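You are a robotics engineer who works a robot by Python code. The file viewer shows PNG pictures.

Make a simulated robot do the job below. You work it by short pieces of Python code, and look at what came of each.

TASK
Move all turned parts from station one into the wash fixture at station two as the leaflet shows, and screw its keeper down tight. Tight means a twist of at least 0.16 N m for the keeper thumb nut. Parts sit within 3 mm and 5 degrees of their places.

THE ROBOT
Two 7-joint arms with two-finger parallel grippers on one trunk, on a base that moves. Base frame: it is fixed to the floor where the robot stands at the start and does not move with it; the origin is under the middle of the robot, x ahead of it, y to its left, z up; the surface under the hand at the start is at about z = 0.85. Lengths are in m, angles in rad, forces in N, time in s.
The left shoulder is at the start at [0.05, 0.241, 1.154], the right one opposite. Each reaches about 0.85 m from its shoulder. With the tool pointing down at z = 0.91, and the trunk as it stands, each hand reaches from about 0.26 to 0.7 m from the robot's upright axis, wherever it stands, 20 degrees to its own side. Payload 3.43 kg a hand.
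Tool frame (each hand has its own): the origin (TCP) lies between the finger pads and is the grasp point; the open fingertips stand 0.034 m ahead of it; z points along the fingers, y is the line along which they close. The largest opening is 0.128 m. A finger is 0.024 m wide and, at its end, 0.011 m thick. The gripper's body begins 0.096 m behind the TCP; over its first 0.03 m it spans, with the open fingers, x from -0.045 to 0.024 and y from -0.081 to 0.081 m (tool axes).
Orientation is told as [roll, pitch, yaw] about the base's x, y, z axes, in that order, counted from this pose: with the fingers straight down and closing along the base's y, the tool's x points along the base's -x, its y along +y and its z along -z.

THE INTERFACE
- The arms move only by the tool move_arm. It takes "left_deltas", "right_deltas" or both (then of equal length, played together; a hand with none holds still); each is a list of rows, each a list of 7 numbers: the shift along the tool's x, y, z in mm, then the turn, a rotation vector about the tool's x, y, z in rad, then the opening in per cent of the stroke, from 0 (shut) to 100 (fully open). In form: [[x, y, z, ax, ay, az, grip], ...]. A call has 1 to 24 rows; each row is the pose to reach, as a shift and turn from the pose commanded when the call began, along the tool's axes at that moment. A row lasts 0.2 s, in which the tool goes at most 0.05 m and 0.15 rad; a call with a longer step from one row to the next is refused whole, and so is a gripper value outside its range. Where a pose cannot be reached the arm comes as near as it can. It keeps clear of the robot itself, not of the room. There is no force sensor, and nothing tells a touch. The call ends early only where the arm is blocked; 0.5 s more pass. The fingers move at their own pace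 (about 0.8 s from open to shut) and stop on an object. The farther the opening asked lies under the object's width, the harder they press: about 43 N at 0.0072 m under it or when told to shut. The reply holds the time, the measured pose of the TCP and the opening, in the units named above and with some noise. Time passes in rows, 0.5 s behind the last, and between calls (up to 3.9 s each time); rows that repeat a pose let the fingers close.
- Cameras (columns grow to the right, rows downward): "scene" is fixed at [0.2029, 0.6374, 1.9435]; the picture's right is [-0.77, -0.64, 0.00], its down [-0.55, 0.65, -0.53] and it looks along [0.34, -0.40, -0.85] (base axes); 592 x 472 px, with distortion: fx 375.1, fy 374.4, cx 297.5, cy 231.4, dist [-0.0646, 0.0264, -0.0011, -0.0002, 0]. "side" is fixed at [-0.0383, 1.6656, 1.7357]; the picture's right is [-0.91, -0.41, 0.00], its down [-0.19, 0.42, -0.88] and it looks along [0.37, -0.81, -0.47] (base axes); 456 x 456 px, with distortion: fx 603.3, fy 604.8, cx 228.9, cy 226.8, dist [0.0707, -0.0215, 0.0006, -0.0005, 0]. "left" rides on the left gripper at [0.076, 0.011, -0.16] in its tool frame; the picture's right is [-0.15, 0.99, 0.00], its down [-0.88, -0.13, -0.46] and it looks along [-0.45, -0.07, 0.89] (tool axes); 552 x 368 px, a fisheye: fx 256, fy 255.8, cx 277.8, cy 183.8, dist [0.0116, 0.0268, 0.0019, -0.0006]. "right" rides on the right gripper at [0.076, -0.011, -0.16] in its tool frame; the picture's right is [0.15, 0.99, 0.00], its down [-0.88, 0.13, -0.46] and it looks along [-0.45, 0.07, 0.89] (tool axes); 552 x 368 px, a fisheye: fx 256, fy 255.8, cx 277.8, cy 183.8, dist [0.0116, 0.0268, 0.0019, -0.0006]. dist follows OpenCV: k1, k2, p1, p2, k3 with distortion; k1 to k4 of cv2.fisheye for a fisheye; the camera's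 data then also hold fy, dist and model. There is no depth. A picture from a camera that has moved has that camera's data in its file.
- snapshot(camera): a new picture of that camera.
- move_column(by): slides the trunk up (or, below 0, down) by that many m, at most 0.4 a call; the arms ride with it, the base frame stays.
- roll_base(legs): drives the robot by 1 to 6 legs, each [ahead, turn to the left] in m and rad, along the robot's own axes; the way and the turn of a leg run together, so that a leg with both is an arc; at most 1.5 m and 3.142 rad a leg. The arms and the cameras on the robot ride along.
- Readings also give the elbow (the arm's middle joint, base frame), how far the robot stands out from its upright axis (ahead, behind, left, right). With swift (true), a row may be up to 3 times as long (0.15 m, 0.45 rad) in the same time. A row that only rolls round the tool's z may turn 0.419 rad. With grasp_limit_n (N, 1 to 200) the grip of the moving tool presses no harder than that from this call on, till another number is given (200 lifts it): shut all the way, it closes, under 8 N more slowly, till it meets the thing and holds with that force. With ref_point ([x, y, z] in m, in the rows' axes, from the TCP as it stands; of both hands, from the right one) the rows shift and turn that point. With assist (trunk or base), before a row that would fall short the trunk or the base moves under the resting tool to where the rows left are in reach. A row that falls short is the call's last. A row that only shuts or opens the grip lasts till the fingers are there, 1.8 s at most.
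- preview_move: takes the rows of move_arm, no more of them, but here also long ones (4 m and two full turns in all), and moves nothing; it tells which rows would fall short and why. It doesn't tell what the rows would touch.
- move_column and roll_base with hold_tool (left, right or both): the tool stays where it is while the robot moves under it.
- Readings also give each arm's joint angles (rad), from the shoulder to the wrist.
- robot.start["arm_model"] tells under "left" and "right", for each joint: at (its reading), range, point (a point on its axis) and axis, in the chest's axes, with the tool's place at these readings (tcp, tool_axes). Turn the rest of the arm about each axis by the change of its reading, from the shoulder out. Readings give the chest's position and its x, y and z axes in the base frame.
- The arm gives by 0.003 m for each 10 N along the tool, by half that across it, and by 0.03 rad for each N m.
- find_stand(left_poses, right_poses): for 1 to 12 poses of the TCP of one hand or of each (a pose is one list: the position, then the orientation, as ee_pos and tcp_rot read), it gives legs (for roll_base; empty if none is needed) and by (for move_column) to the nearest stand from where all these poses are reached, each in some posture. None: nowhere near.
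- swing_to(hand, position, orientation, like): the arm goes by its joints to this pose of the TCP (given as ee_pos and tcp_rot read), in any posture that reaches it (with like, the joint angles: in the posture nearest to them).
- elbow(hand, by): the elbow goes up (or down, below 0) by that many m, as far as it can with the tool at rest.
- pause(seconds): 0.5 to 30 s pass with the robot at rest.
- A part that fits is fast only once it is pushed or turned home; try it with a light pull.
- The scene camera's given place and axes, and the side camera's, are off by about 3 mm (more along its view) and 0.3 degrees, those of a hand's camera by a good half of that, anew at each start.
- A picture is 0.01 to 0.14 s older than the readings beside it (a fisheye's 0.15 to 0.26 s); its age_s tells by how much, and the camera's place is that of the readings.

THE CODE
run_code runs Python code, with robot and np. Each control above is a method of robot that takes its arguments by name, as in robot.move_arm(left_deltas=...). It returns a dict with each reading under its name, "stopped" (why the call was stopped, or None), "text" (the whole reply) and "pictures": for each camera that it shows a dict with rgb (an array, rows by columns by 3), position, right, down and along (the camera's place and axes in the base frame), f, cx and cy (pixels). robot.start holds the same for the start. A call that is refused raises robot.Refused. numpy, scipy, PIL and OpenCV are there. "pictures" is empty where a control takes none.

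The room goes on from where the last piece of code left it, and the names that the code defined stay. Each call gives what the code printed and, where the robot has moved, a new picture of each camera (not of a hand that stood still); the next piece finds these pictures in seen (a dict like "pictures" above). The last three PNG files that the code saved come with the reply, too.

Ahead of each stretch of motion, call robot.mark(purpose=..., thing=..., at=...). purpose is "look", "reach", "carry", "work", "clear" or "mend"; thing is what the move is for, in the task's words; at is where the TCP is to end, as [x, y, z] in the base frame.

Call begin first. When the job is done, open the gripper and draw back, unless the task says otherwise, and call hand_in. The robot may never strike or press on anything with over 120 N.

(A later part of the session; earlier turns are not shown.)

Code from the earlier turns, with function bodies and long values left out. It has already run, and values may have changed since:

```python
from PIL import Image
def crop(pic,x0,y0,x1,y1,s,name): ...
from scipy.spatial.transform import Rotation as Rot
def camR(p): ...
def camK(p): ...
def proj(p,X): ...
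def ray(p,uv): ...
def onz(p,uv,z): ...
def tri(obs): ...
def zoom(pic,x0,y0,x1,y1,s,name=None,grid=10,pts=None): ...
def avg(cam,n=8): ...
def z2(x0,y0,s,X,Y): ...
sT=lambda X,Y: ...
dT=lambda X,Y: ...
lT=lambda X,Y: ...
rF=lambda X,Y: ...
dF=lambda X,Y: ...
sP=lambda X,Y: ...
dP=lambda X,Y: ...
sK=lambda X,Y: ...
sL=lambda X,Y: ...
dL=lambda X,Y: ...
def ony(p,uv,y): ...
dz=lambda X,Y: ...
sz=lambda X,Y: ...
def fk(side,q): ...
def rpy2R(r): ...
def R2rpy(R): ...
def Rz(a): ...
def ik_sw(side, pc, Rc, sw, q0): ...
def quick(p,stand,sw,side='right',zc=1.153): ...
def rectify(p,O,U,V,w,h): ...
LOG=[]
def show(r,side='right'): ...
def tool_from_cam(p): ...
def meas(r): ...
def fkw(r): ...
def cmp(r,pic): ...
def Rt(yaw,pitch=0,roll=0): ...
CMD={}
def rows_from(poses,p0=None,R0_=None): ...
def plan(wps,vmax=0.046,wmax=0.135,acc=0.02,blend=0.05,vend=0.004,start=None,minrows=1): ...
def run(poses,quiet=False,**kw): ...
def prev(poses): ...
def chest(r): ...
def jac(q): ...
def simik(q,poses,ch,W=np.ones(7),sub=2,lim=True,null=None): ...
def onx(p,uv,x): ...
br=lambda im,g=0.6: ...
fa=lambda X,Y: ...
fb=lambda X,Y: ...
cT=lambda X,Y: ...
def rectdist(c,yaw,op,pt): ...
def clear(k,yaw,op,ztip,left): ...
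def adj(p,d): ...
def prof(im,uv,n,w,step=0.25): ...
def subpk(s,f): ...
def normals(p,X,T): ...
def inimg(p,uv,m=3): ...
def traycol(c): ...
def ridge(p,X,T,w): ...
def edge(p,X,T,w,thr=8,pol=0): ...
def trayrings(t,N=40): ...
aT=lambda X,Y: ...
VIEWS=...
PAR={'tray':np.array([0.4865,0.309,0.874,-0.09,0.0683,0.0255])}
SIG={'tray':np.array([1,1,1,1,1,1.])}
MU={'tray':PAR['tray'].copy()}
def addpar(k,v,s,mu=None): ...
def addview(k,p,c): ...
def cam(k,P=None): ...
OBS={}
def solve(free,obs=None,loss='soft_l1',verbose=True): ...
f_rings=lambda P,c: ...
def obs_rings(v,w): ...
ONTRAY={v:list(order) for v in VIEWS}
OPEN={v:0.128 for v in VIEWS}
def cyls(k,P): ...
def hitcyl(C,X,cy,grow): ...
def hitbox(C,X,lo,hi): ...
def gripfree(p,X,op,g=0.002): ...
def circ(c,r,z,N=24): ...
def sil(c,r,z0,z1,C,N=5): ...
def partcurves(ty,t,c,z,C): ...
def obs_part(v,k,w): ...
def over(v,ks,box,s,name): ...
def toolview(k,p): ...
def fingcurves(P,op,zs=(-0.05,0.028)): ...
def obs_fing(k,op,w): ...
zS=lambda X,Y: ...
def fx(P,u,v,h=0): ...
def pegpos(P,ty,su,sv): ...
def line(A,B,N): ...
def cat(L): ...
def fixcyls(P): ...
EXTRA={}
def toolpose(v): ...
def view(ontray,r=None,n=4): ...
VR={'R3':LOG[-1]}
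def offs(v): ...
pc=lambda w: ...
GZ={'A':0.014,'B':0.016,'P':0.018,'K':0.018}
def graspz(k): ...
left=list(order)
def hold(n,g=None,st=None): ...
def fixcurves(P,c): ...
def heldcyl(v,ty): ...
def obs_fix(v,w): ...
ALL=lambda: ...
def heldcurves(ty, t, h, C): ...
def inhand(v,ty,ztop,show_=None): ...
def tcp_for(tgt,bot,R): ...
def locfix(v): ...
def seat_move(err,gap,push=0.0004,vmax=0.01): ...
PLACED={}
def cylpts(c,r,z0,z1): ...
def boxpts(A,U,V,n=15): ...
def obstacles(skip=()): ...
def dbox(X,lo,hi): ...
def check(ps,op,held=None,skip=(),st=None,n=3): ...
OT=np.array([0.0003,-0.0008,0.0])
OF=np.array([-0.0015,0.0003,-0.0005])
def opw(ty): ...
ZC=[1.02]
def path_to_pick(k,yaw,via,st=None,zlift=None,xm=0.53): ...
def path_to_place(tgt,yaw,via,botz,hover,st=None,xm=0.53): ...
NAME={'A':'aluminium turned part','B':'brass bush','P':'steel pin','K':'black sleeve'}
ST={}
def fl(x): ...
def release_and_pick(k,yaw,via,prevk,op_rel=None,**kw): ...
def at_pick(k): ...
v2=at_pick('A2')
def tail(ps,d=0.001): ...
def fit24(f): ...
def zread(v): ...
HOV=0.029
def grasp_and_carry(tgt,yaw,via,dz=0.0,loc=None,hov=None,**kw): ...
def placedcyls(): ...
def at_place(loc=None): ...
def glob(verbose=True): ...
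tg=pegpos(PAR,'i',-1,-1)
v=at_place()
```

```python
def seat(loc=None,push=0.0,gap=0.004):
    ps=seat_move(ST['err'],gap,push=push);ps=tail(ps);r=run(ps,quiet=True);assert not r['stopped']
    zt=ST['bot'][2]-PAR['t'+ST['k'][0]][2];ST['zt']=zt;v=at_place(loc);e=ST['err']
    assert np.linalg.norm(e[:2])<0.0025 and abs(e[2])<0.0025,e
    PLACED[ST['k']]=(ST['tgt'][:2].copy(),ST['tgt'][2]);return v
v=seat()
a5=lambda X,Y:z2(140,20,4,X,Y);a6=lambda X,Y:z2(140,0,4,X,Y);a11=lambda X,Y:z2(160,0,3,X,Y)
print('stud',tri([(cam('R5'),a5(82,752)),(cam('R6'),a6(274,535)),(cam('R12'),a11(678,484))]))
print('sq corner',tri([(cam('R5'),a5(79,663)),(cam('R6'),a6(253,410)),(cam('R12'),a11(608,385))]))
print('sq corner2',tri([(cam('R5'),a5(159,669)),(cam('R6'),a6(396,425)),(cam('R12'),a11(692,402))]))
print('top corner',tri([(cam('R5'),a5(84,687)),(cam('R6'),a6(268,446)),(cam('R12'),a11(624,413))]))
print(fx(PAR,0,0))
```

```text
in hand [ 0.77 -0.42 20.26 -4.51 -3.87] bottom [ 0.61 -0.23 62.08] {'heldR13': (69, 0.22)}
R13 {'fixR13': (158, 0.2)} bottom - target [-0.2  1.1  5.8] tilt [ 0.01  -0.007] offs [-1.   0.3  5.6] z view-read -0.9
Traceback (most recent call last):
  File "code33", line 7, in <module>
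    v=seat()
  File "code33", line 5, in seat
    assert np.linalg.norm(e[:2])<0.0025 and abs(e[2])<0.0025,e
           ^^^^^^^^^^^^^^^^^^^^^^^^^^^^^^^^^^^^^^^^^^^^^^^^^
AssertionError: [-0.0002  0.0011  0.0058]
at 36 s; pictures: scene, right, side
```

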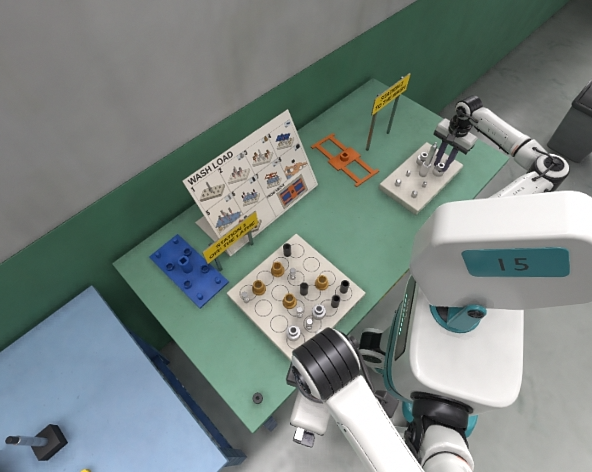

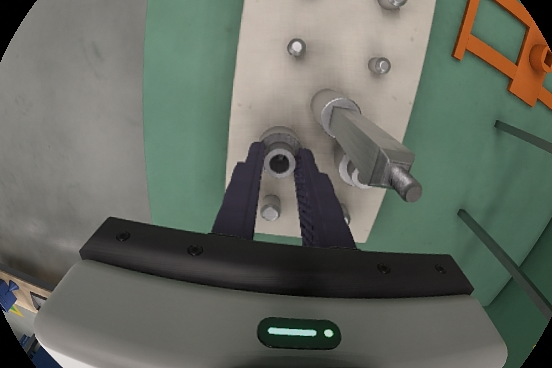

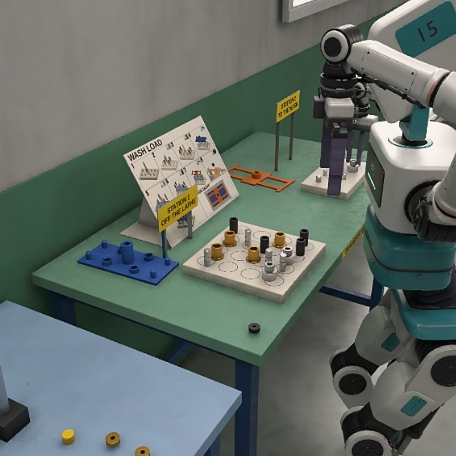

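```python
print(LOG[-1]['text']);print(CMD['p']);cmp(LOG[-1],VIEWS['R13'][0])
v=at_place();cmp(LOG[-1],VIEWS[v][0])
a5=lambda X,Y:z2(140,20,4,X,Y);a6=lambda X,Y:z2(140,0,4,X,Y);a11=lambda X,Y:z2(160,0,3,X,Y)
stud=tri([(cam('R5'),a5(82,752)),(cam('R6'),a6(274,535)),(cam('R12'),a11(678,484))]);print('stud',stud)
print('sq corner',tri([(cam('R5'),a5(79,663)),(cam('R6'),a6(253,410)),(cam('R12'),a11(608,385))]))
print('sq corner2',tri([(cam('R5'),a5(159,669)),(cam('R6'),a6(396,425)),(cam('R12'),a11(692,402))]))
print('top corner',tri([(cam('R5'),a5(84,687)),(cam('R6'),a6(268,446)),(cam('R12'),a11(624,413))]))
print(fx(PAR,0,0));p,R=toolpose(v);print('stud in tool',R.T@(stud[0]-p))
a=zoom(br(VIEWS['R8'][0]['rgb'],0.7),240,110,320,190,6);b=zoom(br(VIEWS[v][0]['rgb'],0.7),240,110,320,190,6);Image.fromarray(np.hstack([a,b])).save('a.png')
zoom(avg('scene'),400,120,480,200,8,'b.png');
```

```text
time_s: 35.9
left_ee_pos: [0.2414, 0.5446, 1.274]
left_tcp_rot: [-0.003, -0.003, 0.394]
left_opening: 0.1281
left_joint angles: [0.028, 2.536, 0.684, 1.719, -0.452, 1.827, -2.471]
left_elbow: [-0.0353, 0.615, 1.4168]
right_ee_pos: [0.389, -0.3922, 0.9461]
right_tcp_rot: [0.006, -0.003, -1.661]
right_opening: 0.0254
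right_joint angles: [1.412, 2.346, -1.475, 1.648, -1.463, 1.539, -1.784]
right_elbow: [0.1084, -0.284, 1.1884]
right joints allow a turn about the tool's z of: [4.887, -1.222]
trunk travel left (down, up): [-0.325, 0.076]
robot x, y, heading: [0.0661, 0.2148, 0.396]
stands out: [0.336, 0.28, 0.483, 0.735]
chest position: [0.0656, 0.2151, 1.1541]
chest axes: [[0.9241, 0.3821, 0.0], [-0.3821, 0.9241, -0.0012], [-0.0005, 0.001, 1.0]]
[ 0.3914 -0.3913  0.9401]
   cam [ 0.3914 -0.3913  0.9465] [ 0.0065 -0.0028 -1.6583]
   read [ 0.389  -0.3922  0.9461] [ 0.006 -0.003 -1.661]
   fk [ 0.3908 -0.3916  0.9471] [ 0.0055 -0.0035 -1.6596]
in hand [ 0.77 -0.42 20.26 -4.91 -3.56] bottom [ 0.62 -0.21 62.07] {'heldR14': (69, 0.23)}
R14 {'fixR14': (158, 0.2)} bottom - target [-0.2  1.1  5.8] tilt [ 0.01  -0.007] offs [-1.   0.3  5.6] z view-read -0.9
   cam [ 0.3914 -0.3913  0.9465] [ 0.0065 -0.0028 -1.6583]
   read [ 0.389  -0.3922  0.9461] [ 0.006 -0.003 -1.661]
   fk [ 0.3908 -0.3916  0.9471] [ 0.0055 -0.0035 -1.6596]
stud (array([ 0.4307, -0.3499,  1.0386]), [array([0.3, 0.7]), array([-0.2, -0.6]), array([-0.3, -0.7])])
sq corner (array([ 0.4243, -0.3412,  1.0218]), [array([0.1, 0.7]), array([0.3, 0.2]), array([-0.4, -1.4])])
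sq corner2 (array([ 0.4396, -0.3431,  1.0191]), [array([-0.1,  0.8]), array([0.6, 0.1]), array([-0.4, -1.3])])
top corner (array([ 0.4265, -0.3445,  1.0249]), [array([0.4, 0.7]), array([-0.5,  0.1]), array([-0.2, -1.2])])
[ 0.4306 -0.3499  0.8778]
stud in tool [ 0.0442  0.037  -0.0928]
at 36 s; pictures: a.png, b.png
```

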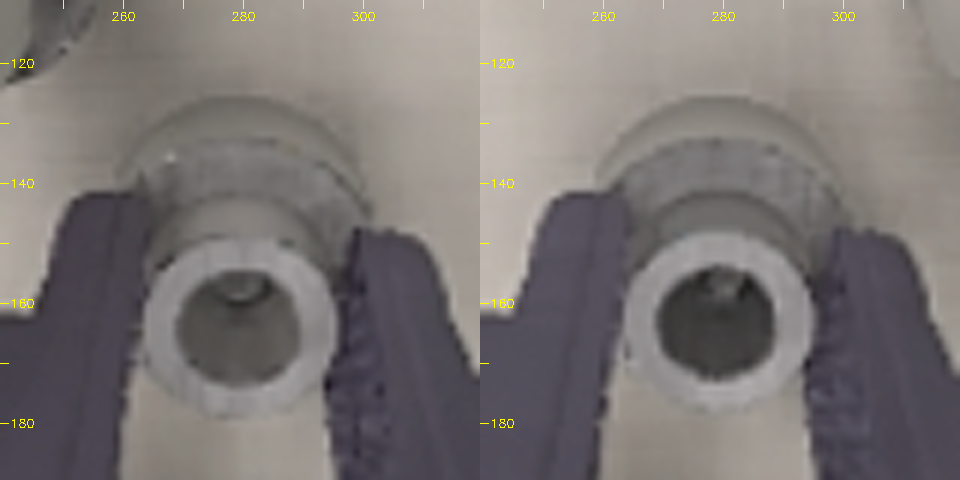

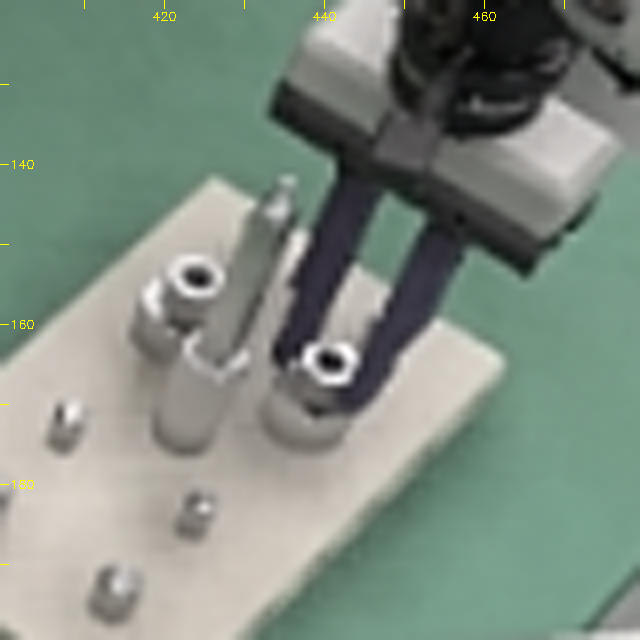

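```python
robot.mark(purpose='work',thing='aluminium turned part',at=[0.391,-0.392,0.940])
p0=CMD['p'].copy()
ps=[(p0+np.array([0,-0.0006,-0.003])*s,CMD['R'],0) for s in(0.5,1,1)]
r=run(ps);v=at_place();cmp(r,VIEWS[v][0]);print(CMD['p'])
a=zoom(br(VIEWS['R8'][0]['rgb'],0.7),240,110,320,190,6);b=zoom(br(VIEWS[v][0]['rgb'],0.7),240,110,320,190,6);Image.fromarray(np.hstack([a,b])).save('a.png')
```

```text
t 36.6 stopped None pos [0.3903, -0.3911, 0.9467] rot [0.006, -0.004, -1.661] open 0.0257
  q [1.412, 2.346, -1.478, 1.648, -1.464, 1.536, -1.782] elbow [0.1084, -0.284, 1.1884] base [0.0661, 0.2148, 0.396] chest [0.0654, 0.2155, 1.1539]
in hand [ 0.73 -0.46 20.35 -0.4  -0.75] bottom [ 0.69 -0.44 62.16] {'heldR15': (71, 0.22)}
R15 {'fixR15': (155, 0.23)} bottom - target [-0.2  1.1  5.5] tilt [ 0.005 -0.006] offs [-0.8  1.   8.5] z view-read -0.6
   cam [ 0.3909 -0.3903  0.9454] [ 0.0053 -0.004  -1.6604]
   read [ 0.3903 -0.3911  0.9467] [ 0.006 -0.004 -1.661]
   fk [ 0.3906 -0.3916  0.9462] [ 0.0055 -0.0047 -1.6619]
[ 0.3914 -0.3919  0.9371]
at 37 s; pictures: scene, side, a.png
```

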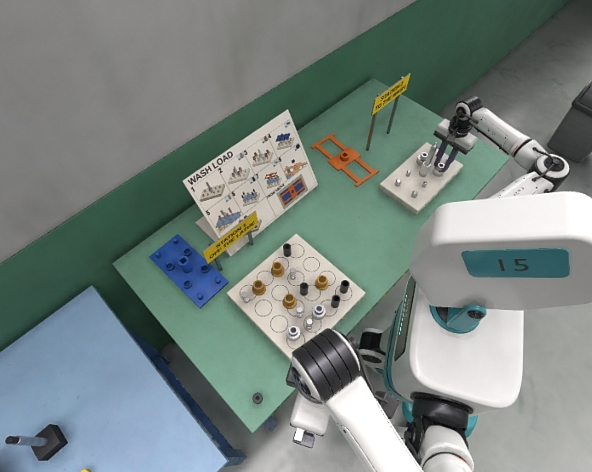

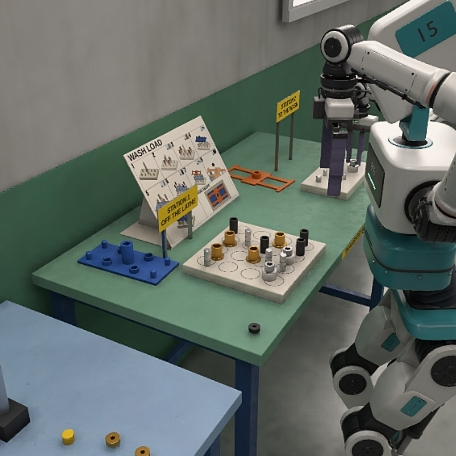

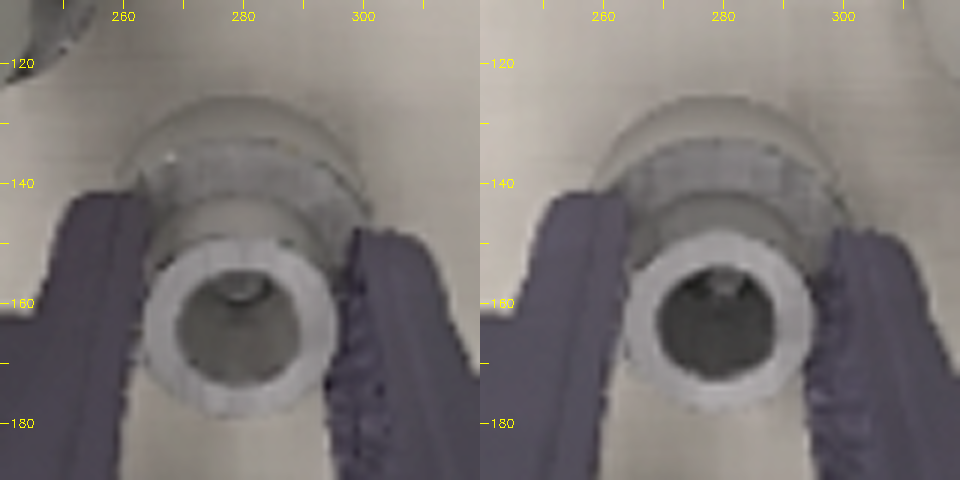

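```python
r=run([(p0+[0,-0.0003,0.002],CMD['R'],0),(p0+[0,-0.0003,0.004],CMD['R'],0),(p0+[0,-0.0003,0.004],CMD['R'],0)])
for vv in['R5','R6','R8','R11','R13','R15']:
    tv='T'+vv;hk='h_'+vv;toolview(tv,VIEWS[vv][0]);t=PAR['tA'];out=[]
    addpar(hk,[0,0,0.021,0,0],[0.005,0.005,0.02,0.004,0.004])
    fn=lambda P,c,hk=hk:heldcurves('A',P['tA'],P[hk],c['position'])
    for w in(2.5,1.5,1.2):
        c=cam(tv);X,T,Xl,Cl=fn(PAR,c);m,n,ok=edge(c,X,T,w,thr=3)
        for cy in [(np.zeros(2),t[0],0,t[2]),(np.zeros(2),t[3],0,t[4])]: ok&=~hitcyl(Cl,Xl,cy,-0.0003)
        for s in(-1,1):
            ys=sorted([s*0.011,s*0.026]);ok&=~hitbox(c['position'],X,[-0.013,ys[0],-0.1],[0.013,ys[1],0.036])
        OBS['tmp']=(tv,[hk],fn,np.where(ok)[0],m[ok],n[ok],0.3);solve([hk],verbose=w<1.3)
    OBS.pop('tmp')
for i in range(len(LOG)-9,len(LOG)): print(LOG[i]['time_s'],LOG[i]['right_ee_pos'],fkw(LOG[i])[0],LOG[i]['right_opening'],LOG[i]['chest position'][2])
```

```text
t 37.3 stopped None pos [0.3902, -0.3912, 0.9466] rot [0.004, -0.001, -1.657] open 0.0254
  q [1.422, 2.347, -1.471, 1.648, -1.468, 1.553, -1.785] elbow [0.1094, -0.2848, 1.1839] base [0.0661, 0.2148, 0.396] chest [0.0655, 0.2154, 1.1519]
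h_R5 [ 0.9  -0.11 18.69 -3.32 -0.87] +- [0.2  0.07 0.49 2.37 2.61]
h_R6 [ 1.   -0.21 18.72 -3.95  0.85] +- [0.21 0.07 0.53 2.56 2.85]
h_R8 [ 1.38 -0.25 17.06 -2.91  2.49] +- [0.21 0.07 0.52 2.41 2.59]
h_R11 [-0.62 -0.27 24.28  2.44  3.18] +- [0.2  0.07 0.52 2.64 2.71]
h_R13 [-0.24 -0.24 23.15 -0.44  3.51] +- [0.22 0.07 0.57 2.42 2.67]
h_R15 [-0.27 -0.28 23.19  1.21  7.25] +- [0.2  0.07 0.52 2.32 2.61]
21.3 [0.4605, -0.4008, 0.9695] [ 0.4598 -0.402   0.9689] 0.0255 1.1531
22.5 [0.4626, -0.3989, 0.9418] [ 0.4631 -0.4003  0.9424] 0.0255 1.1532
23.3 [0.4626, -0.3987, 0.9398] [ 0.4627 -0.4006  0.9405] 0.0407 1.153
28.5 [0.511, 0.401, 0.9397] [0.5094 0.4007 0.941 ] 0.0407 1.1528
29.7 [0.511, 0.3999, 0.9442] [0.5112 0.3994 0.943 ] 0.0255 1.1528
34.8 [0.3902, -0.3942, 0.969] [ 0.3909 -0.3942  0.9692] 0.0254 1.1537
35.9 [0.389, -0.3922, 0.9461] [ 0.3908 -0.3916  0.9471] 0.0254 1.1541
36.6 [0.3903, -0.3911, 0.9467] [ 0.3906 -0.3916  0.9462] 0.0257 1.1539
37.3 [0.3902, -0.3912, 0.9466] [ 0.3897 -0.3909  0.9457] 0.0254 1.1519
at 37 s; pictures: scene, side
```

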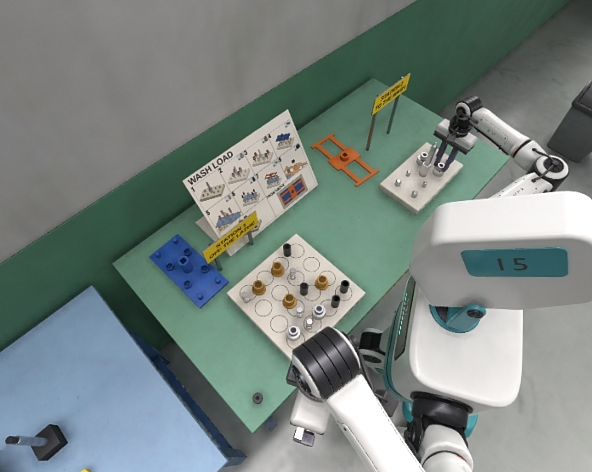

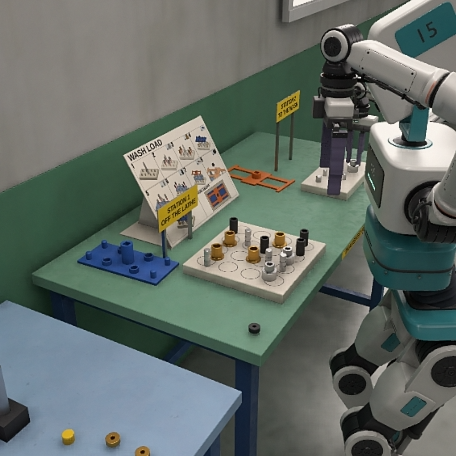

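```python
PLACED['A2']=(ST['tgt'][:2].copy(),ST['tgt'][2])
for o in list(OBS):
    if OBS[o][0] in('R12','R14','R15'):OBS.pop(o)
def inhand(v,ty,ztop):
    tv='T'+v;toolview(tv,VIEWS[v][0]);hk='h_'+v;addpar(hk,[0,0,ztop,0,0],[0.003,0.003,0.001,0.012,0.015])
    fn=lambda P,c:heldcurves(ty,P['t'+ty],P[hk],c['position']);t=PAR['t'+ty]
    for w in(2.5,1.5,1.2):
        c=cam(tv);X,T,Xl,Cl=fn(PAR,c);m,n,ok=edge(c,X,T,w,thr=3)
        for cy in [(np.zeros(2),t[0],0,t[2])]+([(np.zeros(2),t[3],0,t[4])] if ty in'AB' else []): ok&=~hitcyl(Cl,Xl,cy,-0.0003)
        hh=OPEN[v]/2+PAR['fing'][0]-0.0022
        for s in(-1,1):
            ys=sorted([s*hh,s*(hh+0.014)]);ok&=~hitbox(c['position'],X,[-0.013,ys[0],-0.1],[0.013,ys[1],0.036])
        OBS['held'+v]=(tv,[hk,'t'+ty],fn,np.where(ok)[0],m[ok],n[ok],0.6);e=solve([hk],verbose=0)
    h=PAR[hk];ax=Rot.from_rotvec([h[3],h[4],0]).apply([0,0,1.]);bot=h[:3]+ax*t[2]
    img=over(tv,['held'],(235,105,325,195),4,None);OBS.pop('held'+v)
    print('in hand',(h*1000).round(1),'bottom',(bot*1000).round(1),e)
    return bot,ax,img
ZB=[0.002]
def grasp_and_carry(tgt,yaw,via,dz=0.0,loc=None,hov=None,**kw):
    k=ST['k'];ty=k[0];d=ST['d'];sh=CMD['R']@np.array([d[0] if abs(d[0])>0.0015 else 0,d[1] if abs(d[1])>0.001 else 0,0])+[0,0,dz]
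    st=(CMD['p']+sh,CMD['R'],0);zt=d[2]+dz;botz=zt+PAR['t'+ty][2]
    ps=path_to_place(tgt,yaw,via,botz+ZB[0],hov or HOV,st=st,**kw);dd=check(ps,2*PAR['t'+ty][0],ty,skip=[k],st=st);assert dd>0.004 and len(ps)<=24,(dd,len(ps))
    pr=robot.preview_move(right_deltas=rows_from(ps))['text'];assert 'every row' in pr,pr
    robot.mark(purpose='carry',thing=NAME[ty],at=fl(np.array(tgt)+[0,0,botz]))
    r=run(([(st[0],st[1],CMD['g'])] if np.linalg.norm(sh)>0 else [])+[st],quiet=True,grasp_limit_n=28)
    print('closed at',r['right_opening'],'z',r['right_ee_pos'][2],fkw(r)[0][2]);assert abs(r['right_opening']-2*PAR['t'+ty][0])<0.004
    left.remove(k);r=run(ps);ST.update(zt=zt,tgt=np.array(tgt));return at_place(loc)
def seat(loc=None,gap=0.004):
    ps=seat_move(ST['err'],gap,push=-ZB[0]);ps=tail(ps);r=run(ps,quiet=True);assert not r['stopped']
    zt=ST['bot'][2]-PAR['t'+ST['k'][0]][2];ST['zt']=zt;v=at_place(loc);e=ST['err']
    print('read z - cmd z',round((zread(v)-CMD['p'][2])*1000,1))
    assert np.linalg.norm(e[:2])<0.0025 and abs(e[2]-ZB[0])<0.0025,e
    PLACED[ST['k']]=(ST['tgt'][:2].copy(),ST['tgt'][2]);return v
v=release_and_pick('A3',0.8,[(0.35,-0.37),(0.365,-0.27)],'A2',xm=0.5)
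```

```text
clear: [(('finger', 'post'), 16), (('finger', 'P3'), 19), (('body', 'post'), 21)]
t 43.5 stopped None pos [0.4122, 0.4088, 0.9394] rot [-0.001, -0.005, 0.799] open 0.0396
  q [1.602, 0.098, -1.538, 1.623, -1.541, 1.606, -2.021] elbow [0.4961, 0.121, 1.1637] base [0.066, 0.2148, 0.396] chest [0.0651, 0.2138, 1.1547]
R16 {'ringsR16': (307, 0.08), 'A3R16': (67, 0.42)} moved [-0.1 -0.2] top in tool [-0.2  0.5 19.3] offs [ 0.4 -1.5 -0.7]
at 44 s; pictures: scene, right, side
```

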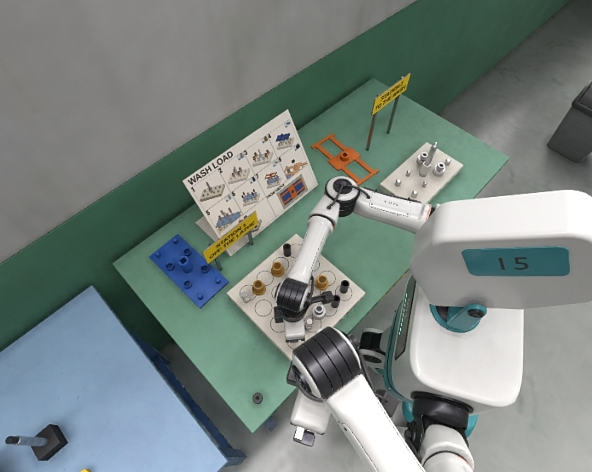

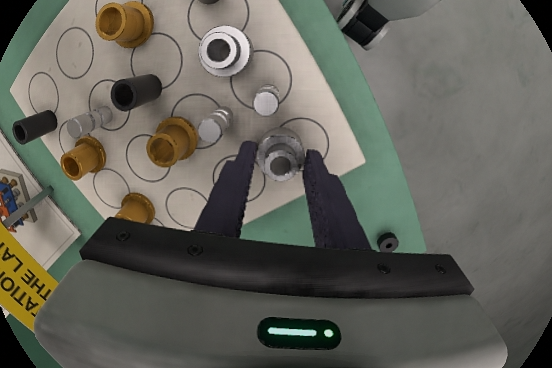

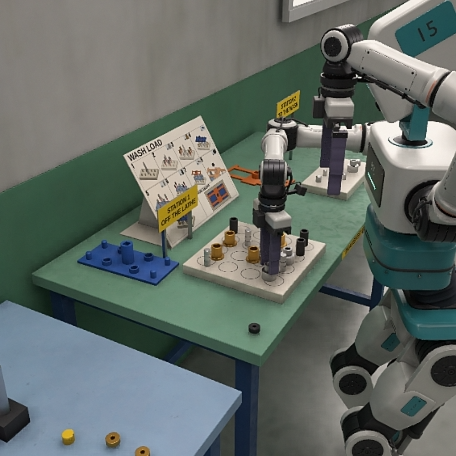

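```python
def seatcheck(tgt,yaw,ty,botz):
    p=np.array(tgt)+[0,0,botz];return check([(p,Rt(yaw),0)],opw(ty),ty,st=(p+[0,0,0.03],Rt(yaw),0),skip=[ST.get('k')])
tg=pegpos(PAR,'i',-1,1);seatcheck(tg,-0.985,'A',0.061)
v=grasp_and_carry(tg,-0.985,[(0.42,-0.2)],dz=0.0,xm=0.49)
Image.fromarray(ST['img']).save('a.png')
```

```text
clear: [(('body', 'post'), 9), (('part', 'post'), 23), (('finger', 'post'), 35)]
clear: [(('part', 'P4'), 20), (('part', 'post'), 22), (('part', 'P3'), 25)]
closed at 0.0253 z 0.9393 0.9399413953670628
t 49.4 stopped None pos [0.3978, -0.304, 0.9713] rot [-0.002, 0.002, -0.984] open 0.0253
  q [1.381, 2.384, -1.36, 1.96, -1.415, 1.593, -2.175] elbow [0.1001, -0.2776, 1.1969] base [0.066, 0.2148, 0.396] chest [0.067, 0.2132, 1.1534]
in hand [ 0.   0.  18.4 -2.2 11.1] bottom [ 0.5  0.1 60.2] {'heldR17': (72, 0.25)}
R17 {'fixR17': (145, 0.26)} bottom - target [ 0.  -0.3 31.9] tilt [-0.007  0.009] offs [-1.1 -0.4 -0.5] z view-read -0.7
at 49 s; pictures: scene, right, side, a.png
```

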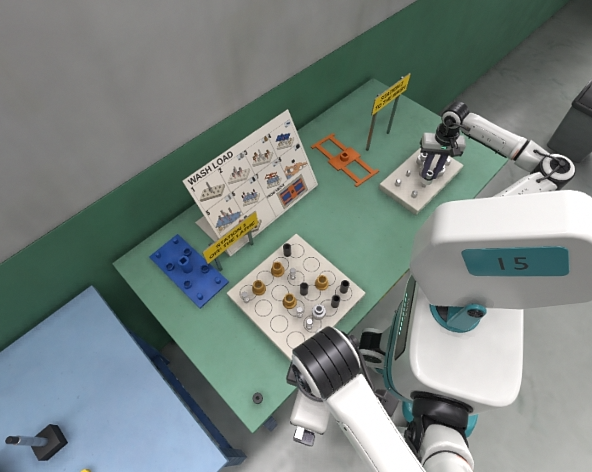

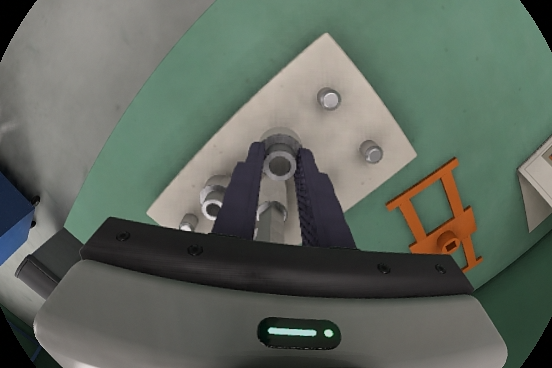

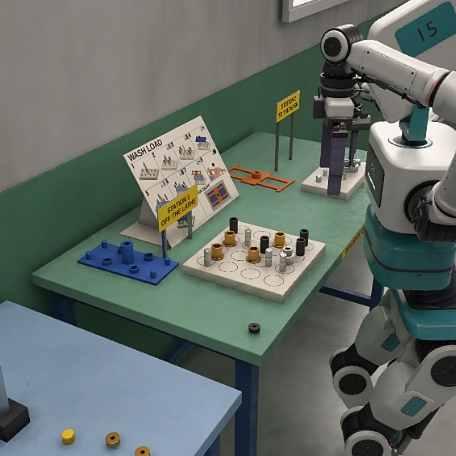

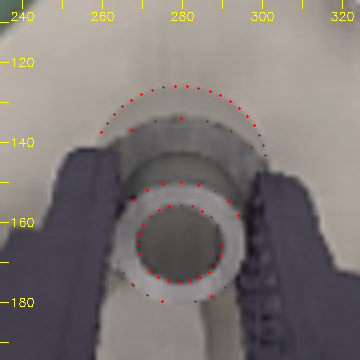

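```python
v=seat()
v=release_and_pick('A4',-1.0,[(0.41,-0.2)],'A3',xm=0.48)
assert np.abs(ST['d'][:2]).max()<0.004 and abs(ST['d'][2]-0.02)<0.003
tg=pegpos(PAR,'i',1,1);assert seatcheck(tg,-2.33,'A',0.061)>0.006
v=grasp_and_carry(tg,-2.33,[],xm=0.5)
Image.fromarray(ST['img']).save('a.png')
```

```text
in hand [ 0.2 -0.  17.7 -3.6 13.3] bottom [ 0.7  0.1 59.5] {'heldR18': (72, 0.23)}
R18 {'fixR18': (132, 0.29)} bottom - target [0.6 0.5 1.9] tilt [-0.007  0.014] offs [-0.4 -0.3 -1.3] z view-read -0.5
read z - cmd z -0.8
clear: [(('body', 'post'), 10), (('finger', 'P3'), 14), (('finger', 'K4'), 15)]
t 55.9 stopped None pos [0.3942, 0.315, 0.9405] rot [-0.001, -0.001, -1.002] open 0.0397
  q [1.585, 0.361, -1.499, 2.014, -1.527, 1.634, -0.093] elbow [0.5152, 0.0415, 1.1558] base [0.066, 0.2148, 0.396] chest [0.0657, 0.2143, 1.1518]
R19 {'ringsR19': (251, 0.07), 'A4R19': (70, 0.28)} moved [-0.4 -0. ] top in tool [-2.   0.7 19.5] offs [-1.8  0.4 -0.5]
clear: [(('body', 'post'), 9), (('finger', 'A3'), 22), (('part', 'post'), 24)]
clear: [(('finger', 'K4'), 18), (('part', 'P4'), 22), (('finger', 'P3'), 22)]
closed at 0.0257 z 0.9404 0.9414067402774526
t 61.4 stopped None pos [0.4701, -0.307, 0.968] rot [0.002, 0.002, -2.33] open 0.0257
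  q [1.386, 2.149, -1.346, 1.772, -1.459, 1.616, -0.782] elbow [0.1711, -0.2976, 1.192] base [0.066, 0.2148, 0.396] chest [0.0649, 0.2128, 1.1556]
in hand [ 1.  -0.  19.2  3.9  3.5] bottom [ 1.1 -0.2 61. ] {'heldR20': (57, 0.31)}
R20 {'fixR20': (139, 0.16)} bottom - target [ 0.6  2.3 28.8] tilt [0.002 0.004] offs [-1.7  1.8 -3.1] z view-read -0.5
at 61 s; pictures: scene, right, side, a.png
```

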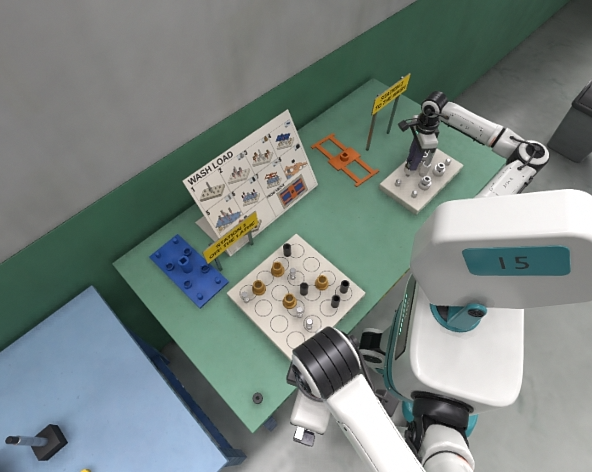

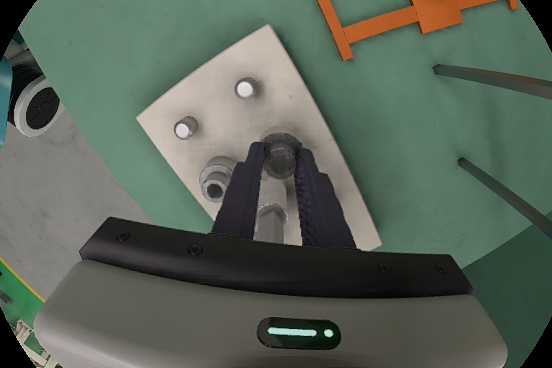

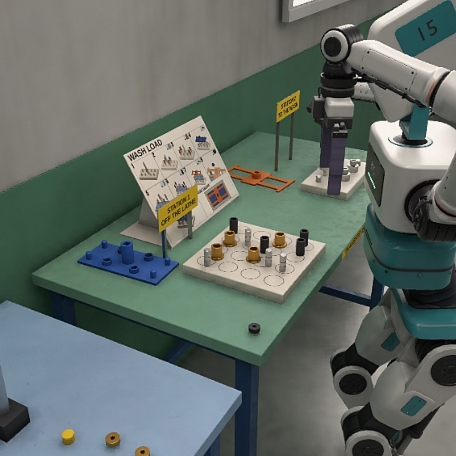

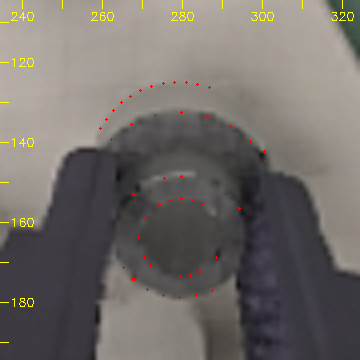

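```python
def seat(loc=None,gap=0.004,vmax=0.01):
    e=ST['err'].copy();e[2]+= -0.0007-offs(ST['v'])[0][2]
    ps=seat_move(e,gap,push=-ZB[0],vmax=vmax);ps=tail(ps);r=run(ps,quiet=True);assert not r['stopped']
    zt=ST['bot'][2]-PAR['t'+ST['k'][0]][2];ST['zt']=zt;v=at_place(loc);e=ST['err']
    print('read z - cmd z',round((zread(v)-CMD['p'][2])*1000,1))
    assert np.linalg.norm(e[:2])<0.0025 and abs(e[2]-ZB[0])<0.003,e
    PLACED[ST['k']]=(ST['tgt'][:2].copy(),ST['tgt'][2]);return v
v=seat()
PAR['tB'][3:]=[0.0208,0.004];MU['tB'][3:]=[0.0208,0.004];SIG['tB'][4]=0.0005
for w in(1.5,1.0):
    for vv in('R3','R4','R9','R16','R19'):
        for k in ONTRAY[vv]:obs_part(vv,k,w)
    glob(False)
glob()
for k in['tA','tB','tP','tK']+left:print(k,(PAR[k]*1000).round(2),end='; ')
over('R16',['B','P','K'],(0,0,300,230),4,'a.png');
```

```text
in hand [ 1.1  0.1 18.7  2.9 10. ] bottom [ 1.5 -0.1 60.5] {'heldR21': (72, 0.18)}
R21 {'fixR21': (140, 0.17)} bottom - target [0.5 0.2 2.4] tilt [0.006 0.013] offs [-1.4  1.4 -0.8] z view-read -0.7
read z - cmd z -0.1
right [-1.09  0.14  0.64 -2.65 -1.58 -0.96]
tray [488.2  307.36 879.55 -86.63  67.92  25.29]
fix [ 430.53 -349.45  878.12  -86.71]
fd [ 84.36 149.37  35.97  44.99 107.04   6.9    9.96  19.93  14.95  57.45]
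pt [21.76  3.87  6.88  3.  ]
tA [12.33  8.04 41.61 19.5  23.99]; tB [14.69 11.05 35.41 21.15  3.89]; tP [ 8.11  0.   50.18  8.   -0.  ]; tK [12.31  8.99 45.26 11.   -0.  ]; B1 [578.82 288.47]; B2 [581.42 370.58]; B3 [483.27 343.05]; B4 [446.35 235.34]; P1 [528.28 273.52]; P2 [585.38 421.05]; P3 [434.44 354.41]; P4 [391.27 363.08]; K1 [596.2  222.47]; K2 [471.4  290.38]; K3 [383.87 207.15]; K4 [376.05 261.31];
at 63 s; pictures: scene, right, side, a.png
```

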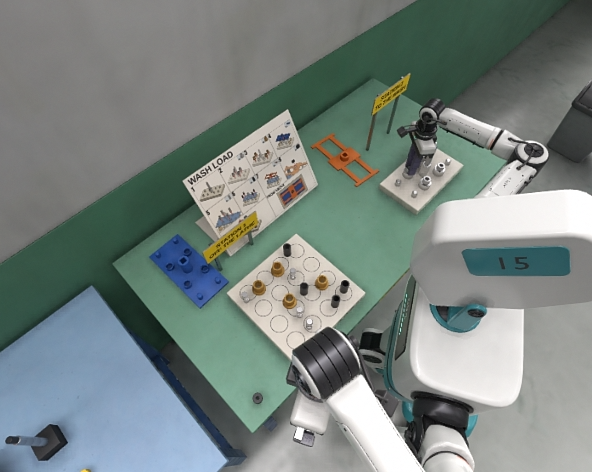

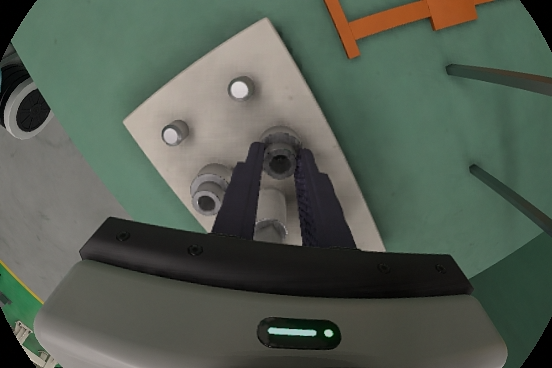

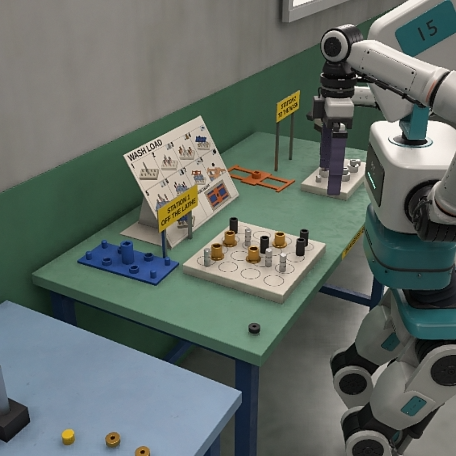

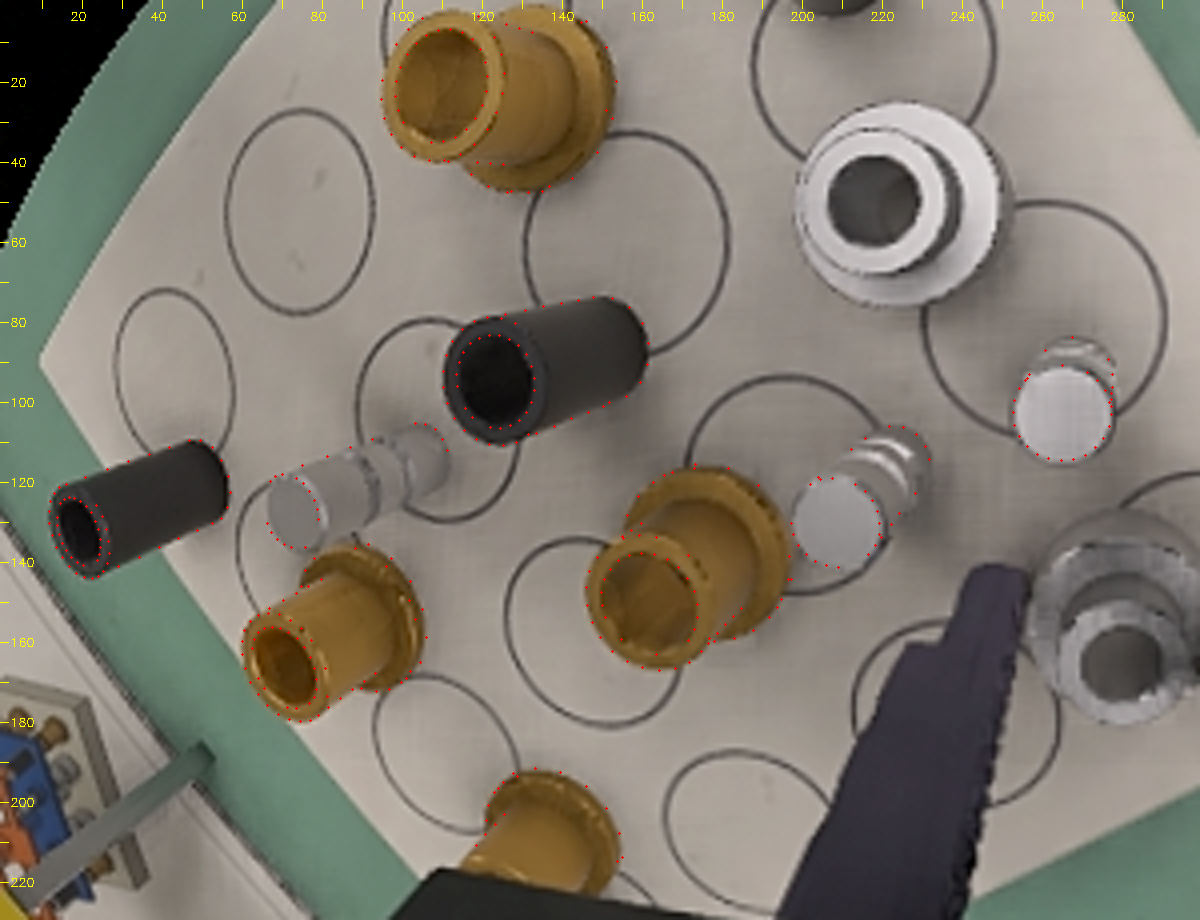

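```python
def okpick(): assert np.abs(ST['d'][:2]).max()<0.004 and abs(ST['d'][2]-(0.034-GZ[ST['k'][0]]))<0.004,ST['d']
v=release_and_pick('B1',0.2,[],'A4',xm=0.54);okpick()
tg=pegpos(PAR,'o',1,-1);assert seatcheck(tg,-1.66,'B',0.053)>0.006
v=grasp_and_carry(tg,-1.66,[(0.515,-0.35)],xm=0.55)
Image.fromarray(ST['img']).save('a.png')
```

```text
clear: [(('body', 'post'), 16), (('finger', 'K1'), 23), (('finger', 'A3'), 28)]
t 68.5 stopped None pos [0.5773, 0.2906, 0.9335] rot [-0.001, -0.005, 0.2] open 0.0446
  q [1.559, 0.497, -1.499, 1.532, -1.587, 1.635, -1.916] elbow [0.5154, -0.0034, 1.1514] base [0.066, 0.2148, 0.396] chest [0.065, 0.2135, 1.1521]
R22 {'ringsR22': (334, 0.08), 'B1R22': (66, 0.32)} moved [ 0.  -0.2] top in tool [-1.2 -3.9 20.5] offs [-1.6  2.6  2.5]
clear: [(('part', 'A1'), 21), (('body', 'post'), 28), (('finger', 'A1'), 35)]
clear: [(('part', 'A1'), 23), (('part', 'P1'), 23), (('finger', 'K1'), 27)]
closed at 0.0291 z 0.934 0.933679975752505
t 74.8 stopped None pos [0.4561, -0.4615, 0.9634] rot [-0.001, -0.002, -1.665] open 0.0291
  q [1.356, 2.035, -1.37, 1.126, -1.487, 1.62, -1.981] elbow [0.2037, -0.2969, 1.1839] base [0.0661, 0.2148, 0.396] chest [0.0653, 0.2141, 1.1532]
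in hand [-2.1 -0.1 20.2 -6.6 -0.6] bottom [-2.1  0.1 55.7] {'heldR23': (72, 0.29)}
R23 {'fixR23': (74, 0.14)} bottom - target [-0.1 -2.6 29.1] tilt [ 0.004 -0.001] offs [-1.4 -0.2 -2.7] z view-read -0.2
at 75 s; pictures: scene, right, side, a.png
```

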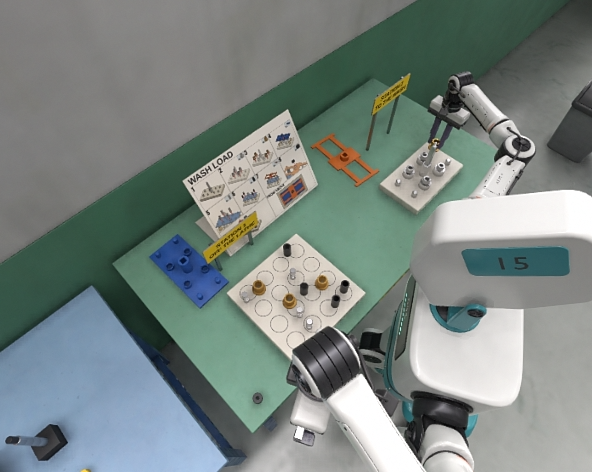

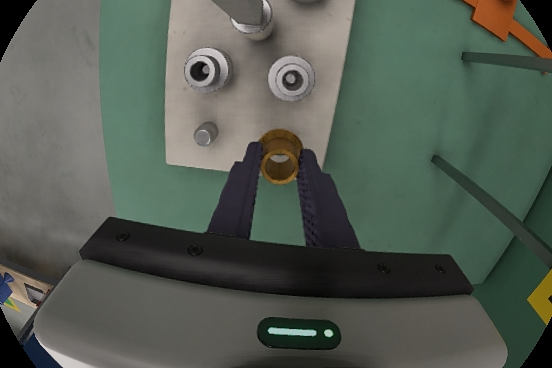

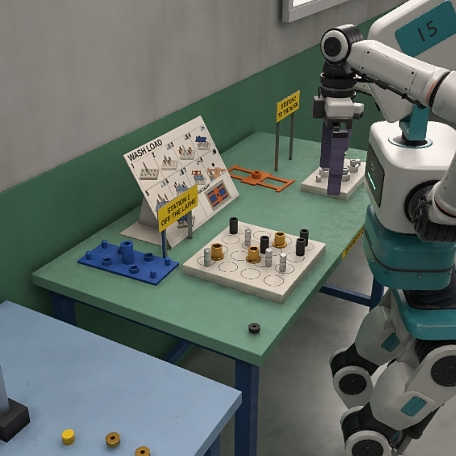

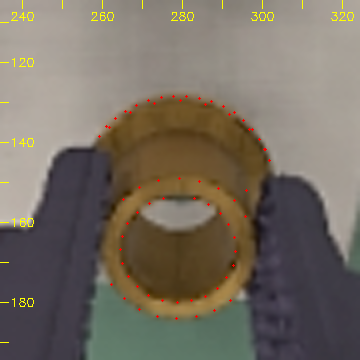

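```python
c=cam(v);pts=np.vstack([proj(c,fixcurves(PAR,c)[0])])
zoom(br(VIEWS[v][0]['rgb'],0.8),150,0,370,200,5,'a.png',pts=pts);print(PAR['v'+v]*1000)
```

```text
[-0.4575  0.2063  0.3752 -0.2114 -0.4054 -0.0969]
at 75 s; pictures: a.png
```

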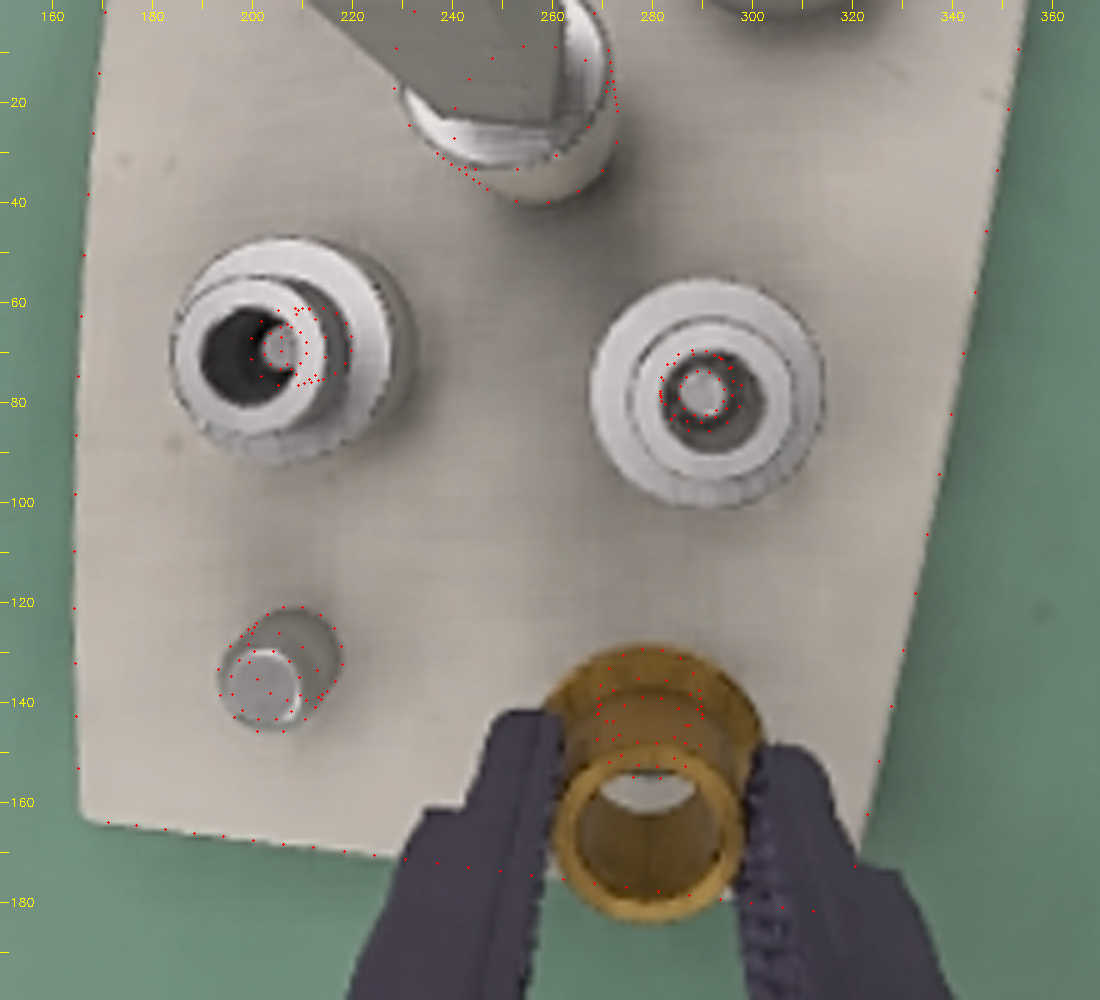

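```python
v=seat()
v=release_and_pick('B4',0.4,[(0.52,-0.38)],'B1',xm=0.51);okpick()
tg=pegpos(PAR,'o',-1,-1);assert seatcheck(tg,-1.66,'B',0.053)>0.006
v=grasp_and_carry(tg,-1.66,[(0.385,-0.25),(0.355,-0.36)],xm=0.48)
Image.fromarray(ST['img']).save('a.png')
```

```text
in hand [-1.6 -0.1 19.4 -1.1  4.6] bottom [-1.4 -0.  54.8] {'heldR24': (70, 0.21)}
R24 {'fixR24': (84, 0.19)} bottom - target [-0.1 -0.1  4.1] tilt [0.    0.002] offs [-1.5 -0.9  0.5] z view-read 0.6
read z - cmd z -0.0
clear: [(('finger', 'K2'), 21), (('finger', 'A1'), 32), (('finger', 'K4'), 34)]
t 81.6 stopped None pos [0.4457, 0.2345, 0.9326] rot [0.001, 0.002, 0.396] open 0.0442
  q [1.504, 0.677, -1.449, 2.131, -1.569, 1.667, -1.695] elbow [0.5085, -0.0583, 1.1395] base [0.066, 0.2148, 0.396] chest [0.0651, 0.2142, 1.1527]
R25 {'ringsR25': (251, 0.08), 'B4R25': (74, 0.4)} moved [-0.2 -0.1] top in tool [-0.8 -0.2 17.4] offs [-0.7 -0.9 -0.6]
clear: [(('part', 'A2'), 21), (('finger', 'B1'), 22), (('part', 'B1'), 30)]
clear: [(('part', 'A2'), 22), (('finger', 'K2'), 24), (('finger', 'post'), 25)]
closed at 0.0292 z 0.9326 0.9307609436926776
t 87.9 stopped None pos [0.3839, -0.4551, 0.9638] rot [0.001, -0.002, -1.659] open 0.0292
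  q [1.374, 2.269, -1.429, 1.349, -1.447, 1.585, -1.998] elbow [0.1318, -0.2924, 1.1934] base [0.066, 0.2148, 0.396] chest [0.064, 0.2138, 1.1527]
in hand [-1.9 -0.  17.9 -8.9 -8.6] bottom [-2.2  0.3 53.3] {'heldR26': (68, 0.26)}
R26 {'fixR26': (52, 0.11)} bottom - target [-0.4 -3.9 31. ] tilt [ 0.009 -0.011] offs [-2.1 -1.3  0. ] z view-read -0.8
at 88 s; pictures: scene, right, side, a.png
```

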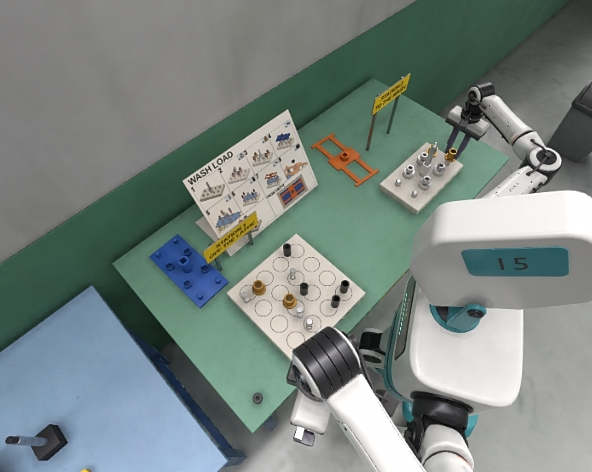

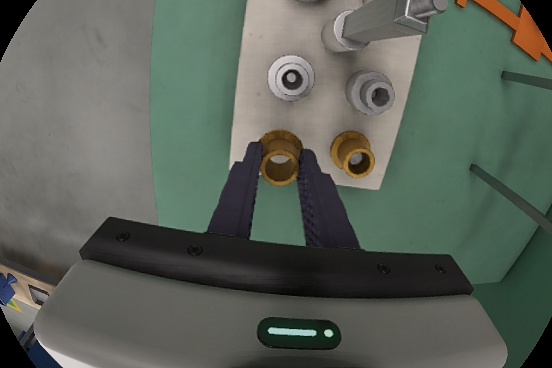

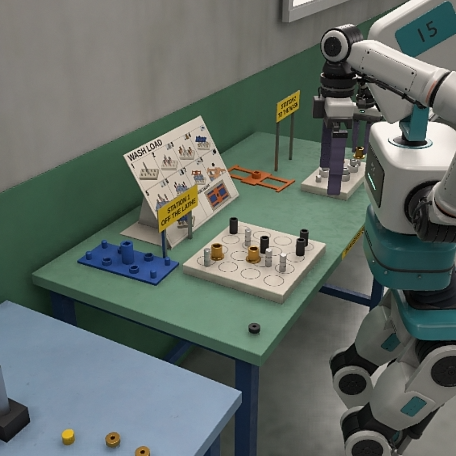

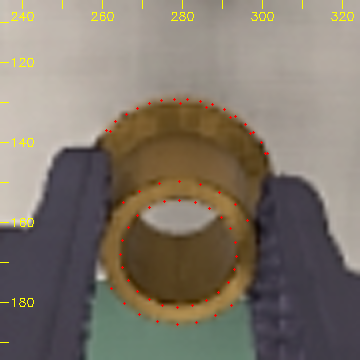

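```python
v=seat(gap=0.003,vmax=0.008)
v=release_and_pick('B3',0.6,[(0.35,-0.38),(0.365,-0.26)],'B4',xm=0.5);okpick()
tg=pegpos(PAR,'o',-1,1);assert seatcheck(tg,-1.2,'B',0.053)>0.006
v=grasp_and_carry(tg,-1.2,[],xm=0.5)
Image.fromarray(ST['img']).save('a.png')
```

```text
in hand [-1.7 -0.1 17.5 -2.1  0.5] bottom [-1.6  0.  52.9] {'heldR27': (70, 0.16)}
R27 {'fixR27': (59, 0.14)} bottom - target [ 0.2 -0.4  1.5] tilt [ 0.004 -0.008] offs [-1.6 -2.  -1.6] z view-read 0.2
read z - cmd z -1.7
clear: [(('finger', 'P3'), 14), (('finger', 'K2'), 16), (('finger', 'B1'), 22)]
t 95.0 stopped None pos [0.4827, 0.3419, 0.9339] rot [-0.001, -0.002, 0.594] open 0.0442
  q [1.559, 0.349, -1.506, 1.703, -1.578, 1.634, -1.993] elbow [0.5128, 0.0423, 1.1476] base [0.0661, 0.2148, 0.396] chest [0.0662, 0.2157, 1.1528]
R28 {'ringsR28': (381, 0.08), 'B3R28': (72, 0.39)} moved [-0.1 -0.3] top in tool [-1.8 -0.1 19.4] offs [-1.4 -2.   1.4]
clear: [(('part', 'A3'), 22), (('finger', 'A3'), 25), (('part', 'A4'), 55)]
clear: [(('finger', 'P3'), 18), (('finger', 'K2'), 19), (('part', 'P3'), 22)]
closed at 0.0295 z 0.9341 0.9329728785562532
t 100.5 stopped None pos [0.403, -0.2399, 0.9621] rot [0.001, 0.002, -1.199] open 0.0295
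  q [1.41, 2.356, -1.367, 2.157, -1.426, 1.583, -1.737] elbow [0.108, -0.2812, 1.1936] base [0.066, 0.2148, 0.396] chest [0.0652, 0.2145, 1.1556]
in hand [ 0.   0.  19.1 -1.7 -3.6] bottom [-0.1  0.1 54.5] {'heldR29': (73, 0.3)}
R29 {'fixR29': (55, 0.2)} bottom - target [ 0.9  0.4 30.3] tilt [0.002 0.   ] offs [-0.6  0.6 -1.4] z view-read 0.5
at 100 s; pictures: scene, right, side, a.png
```

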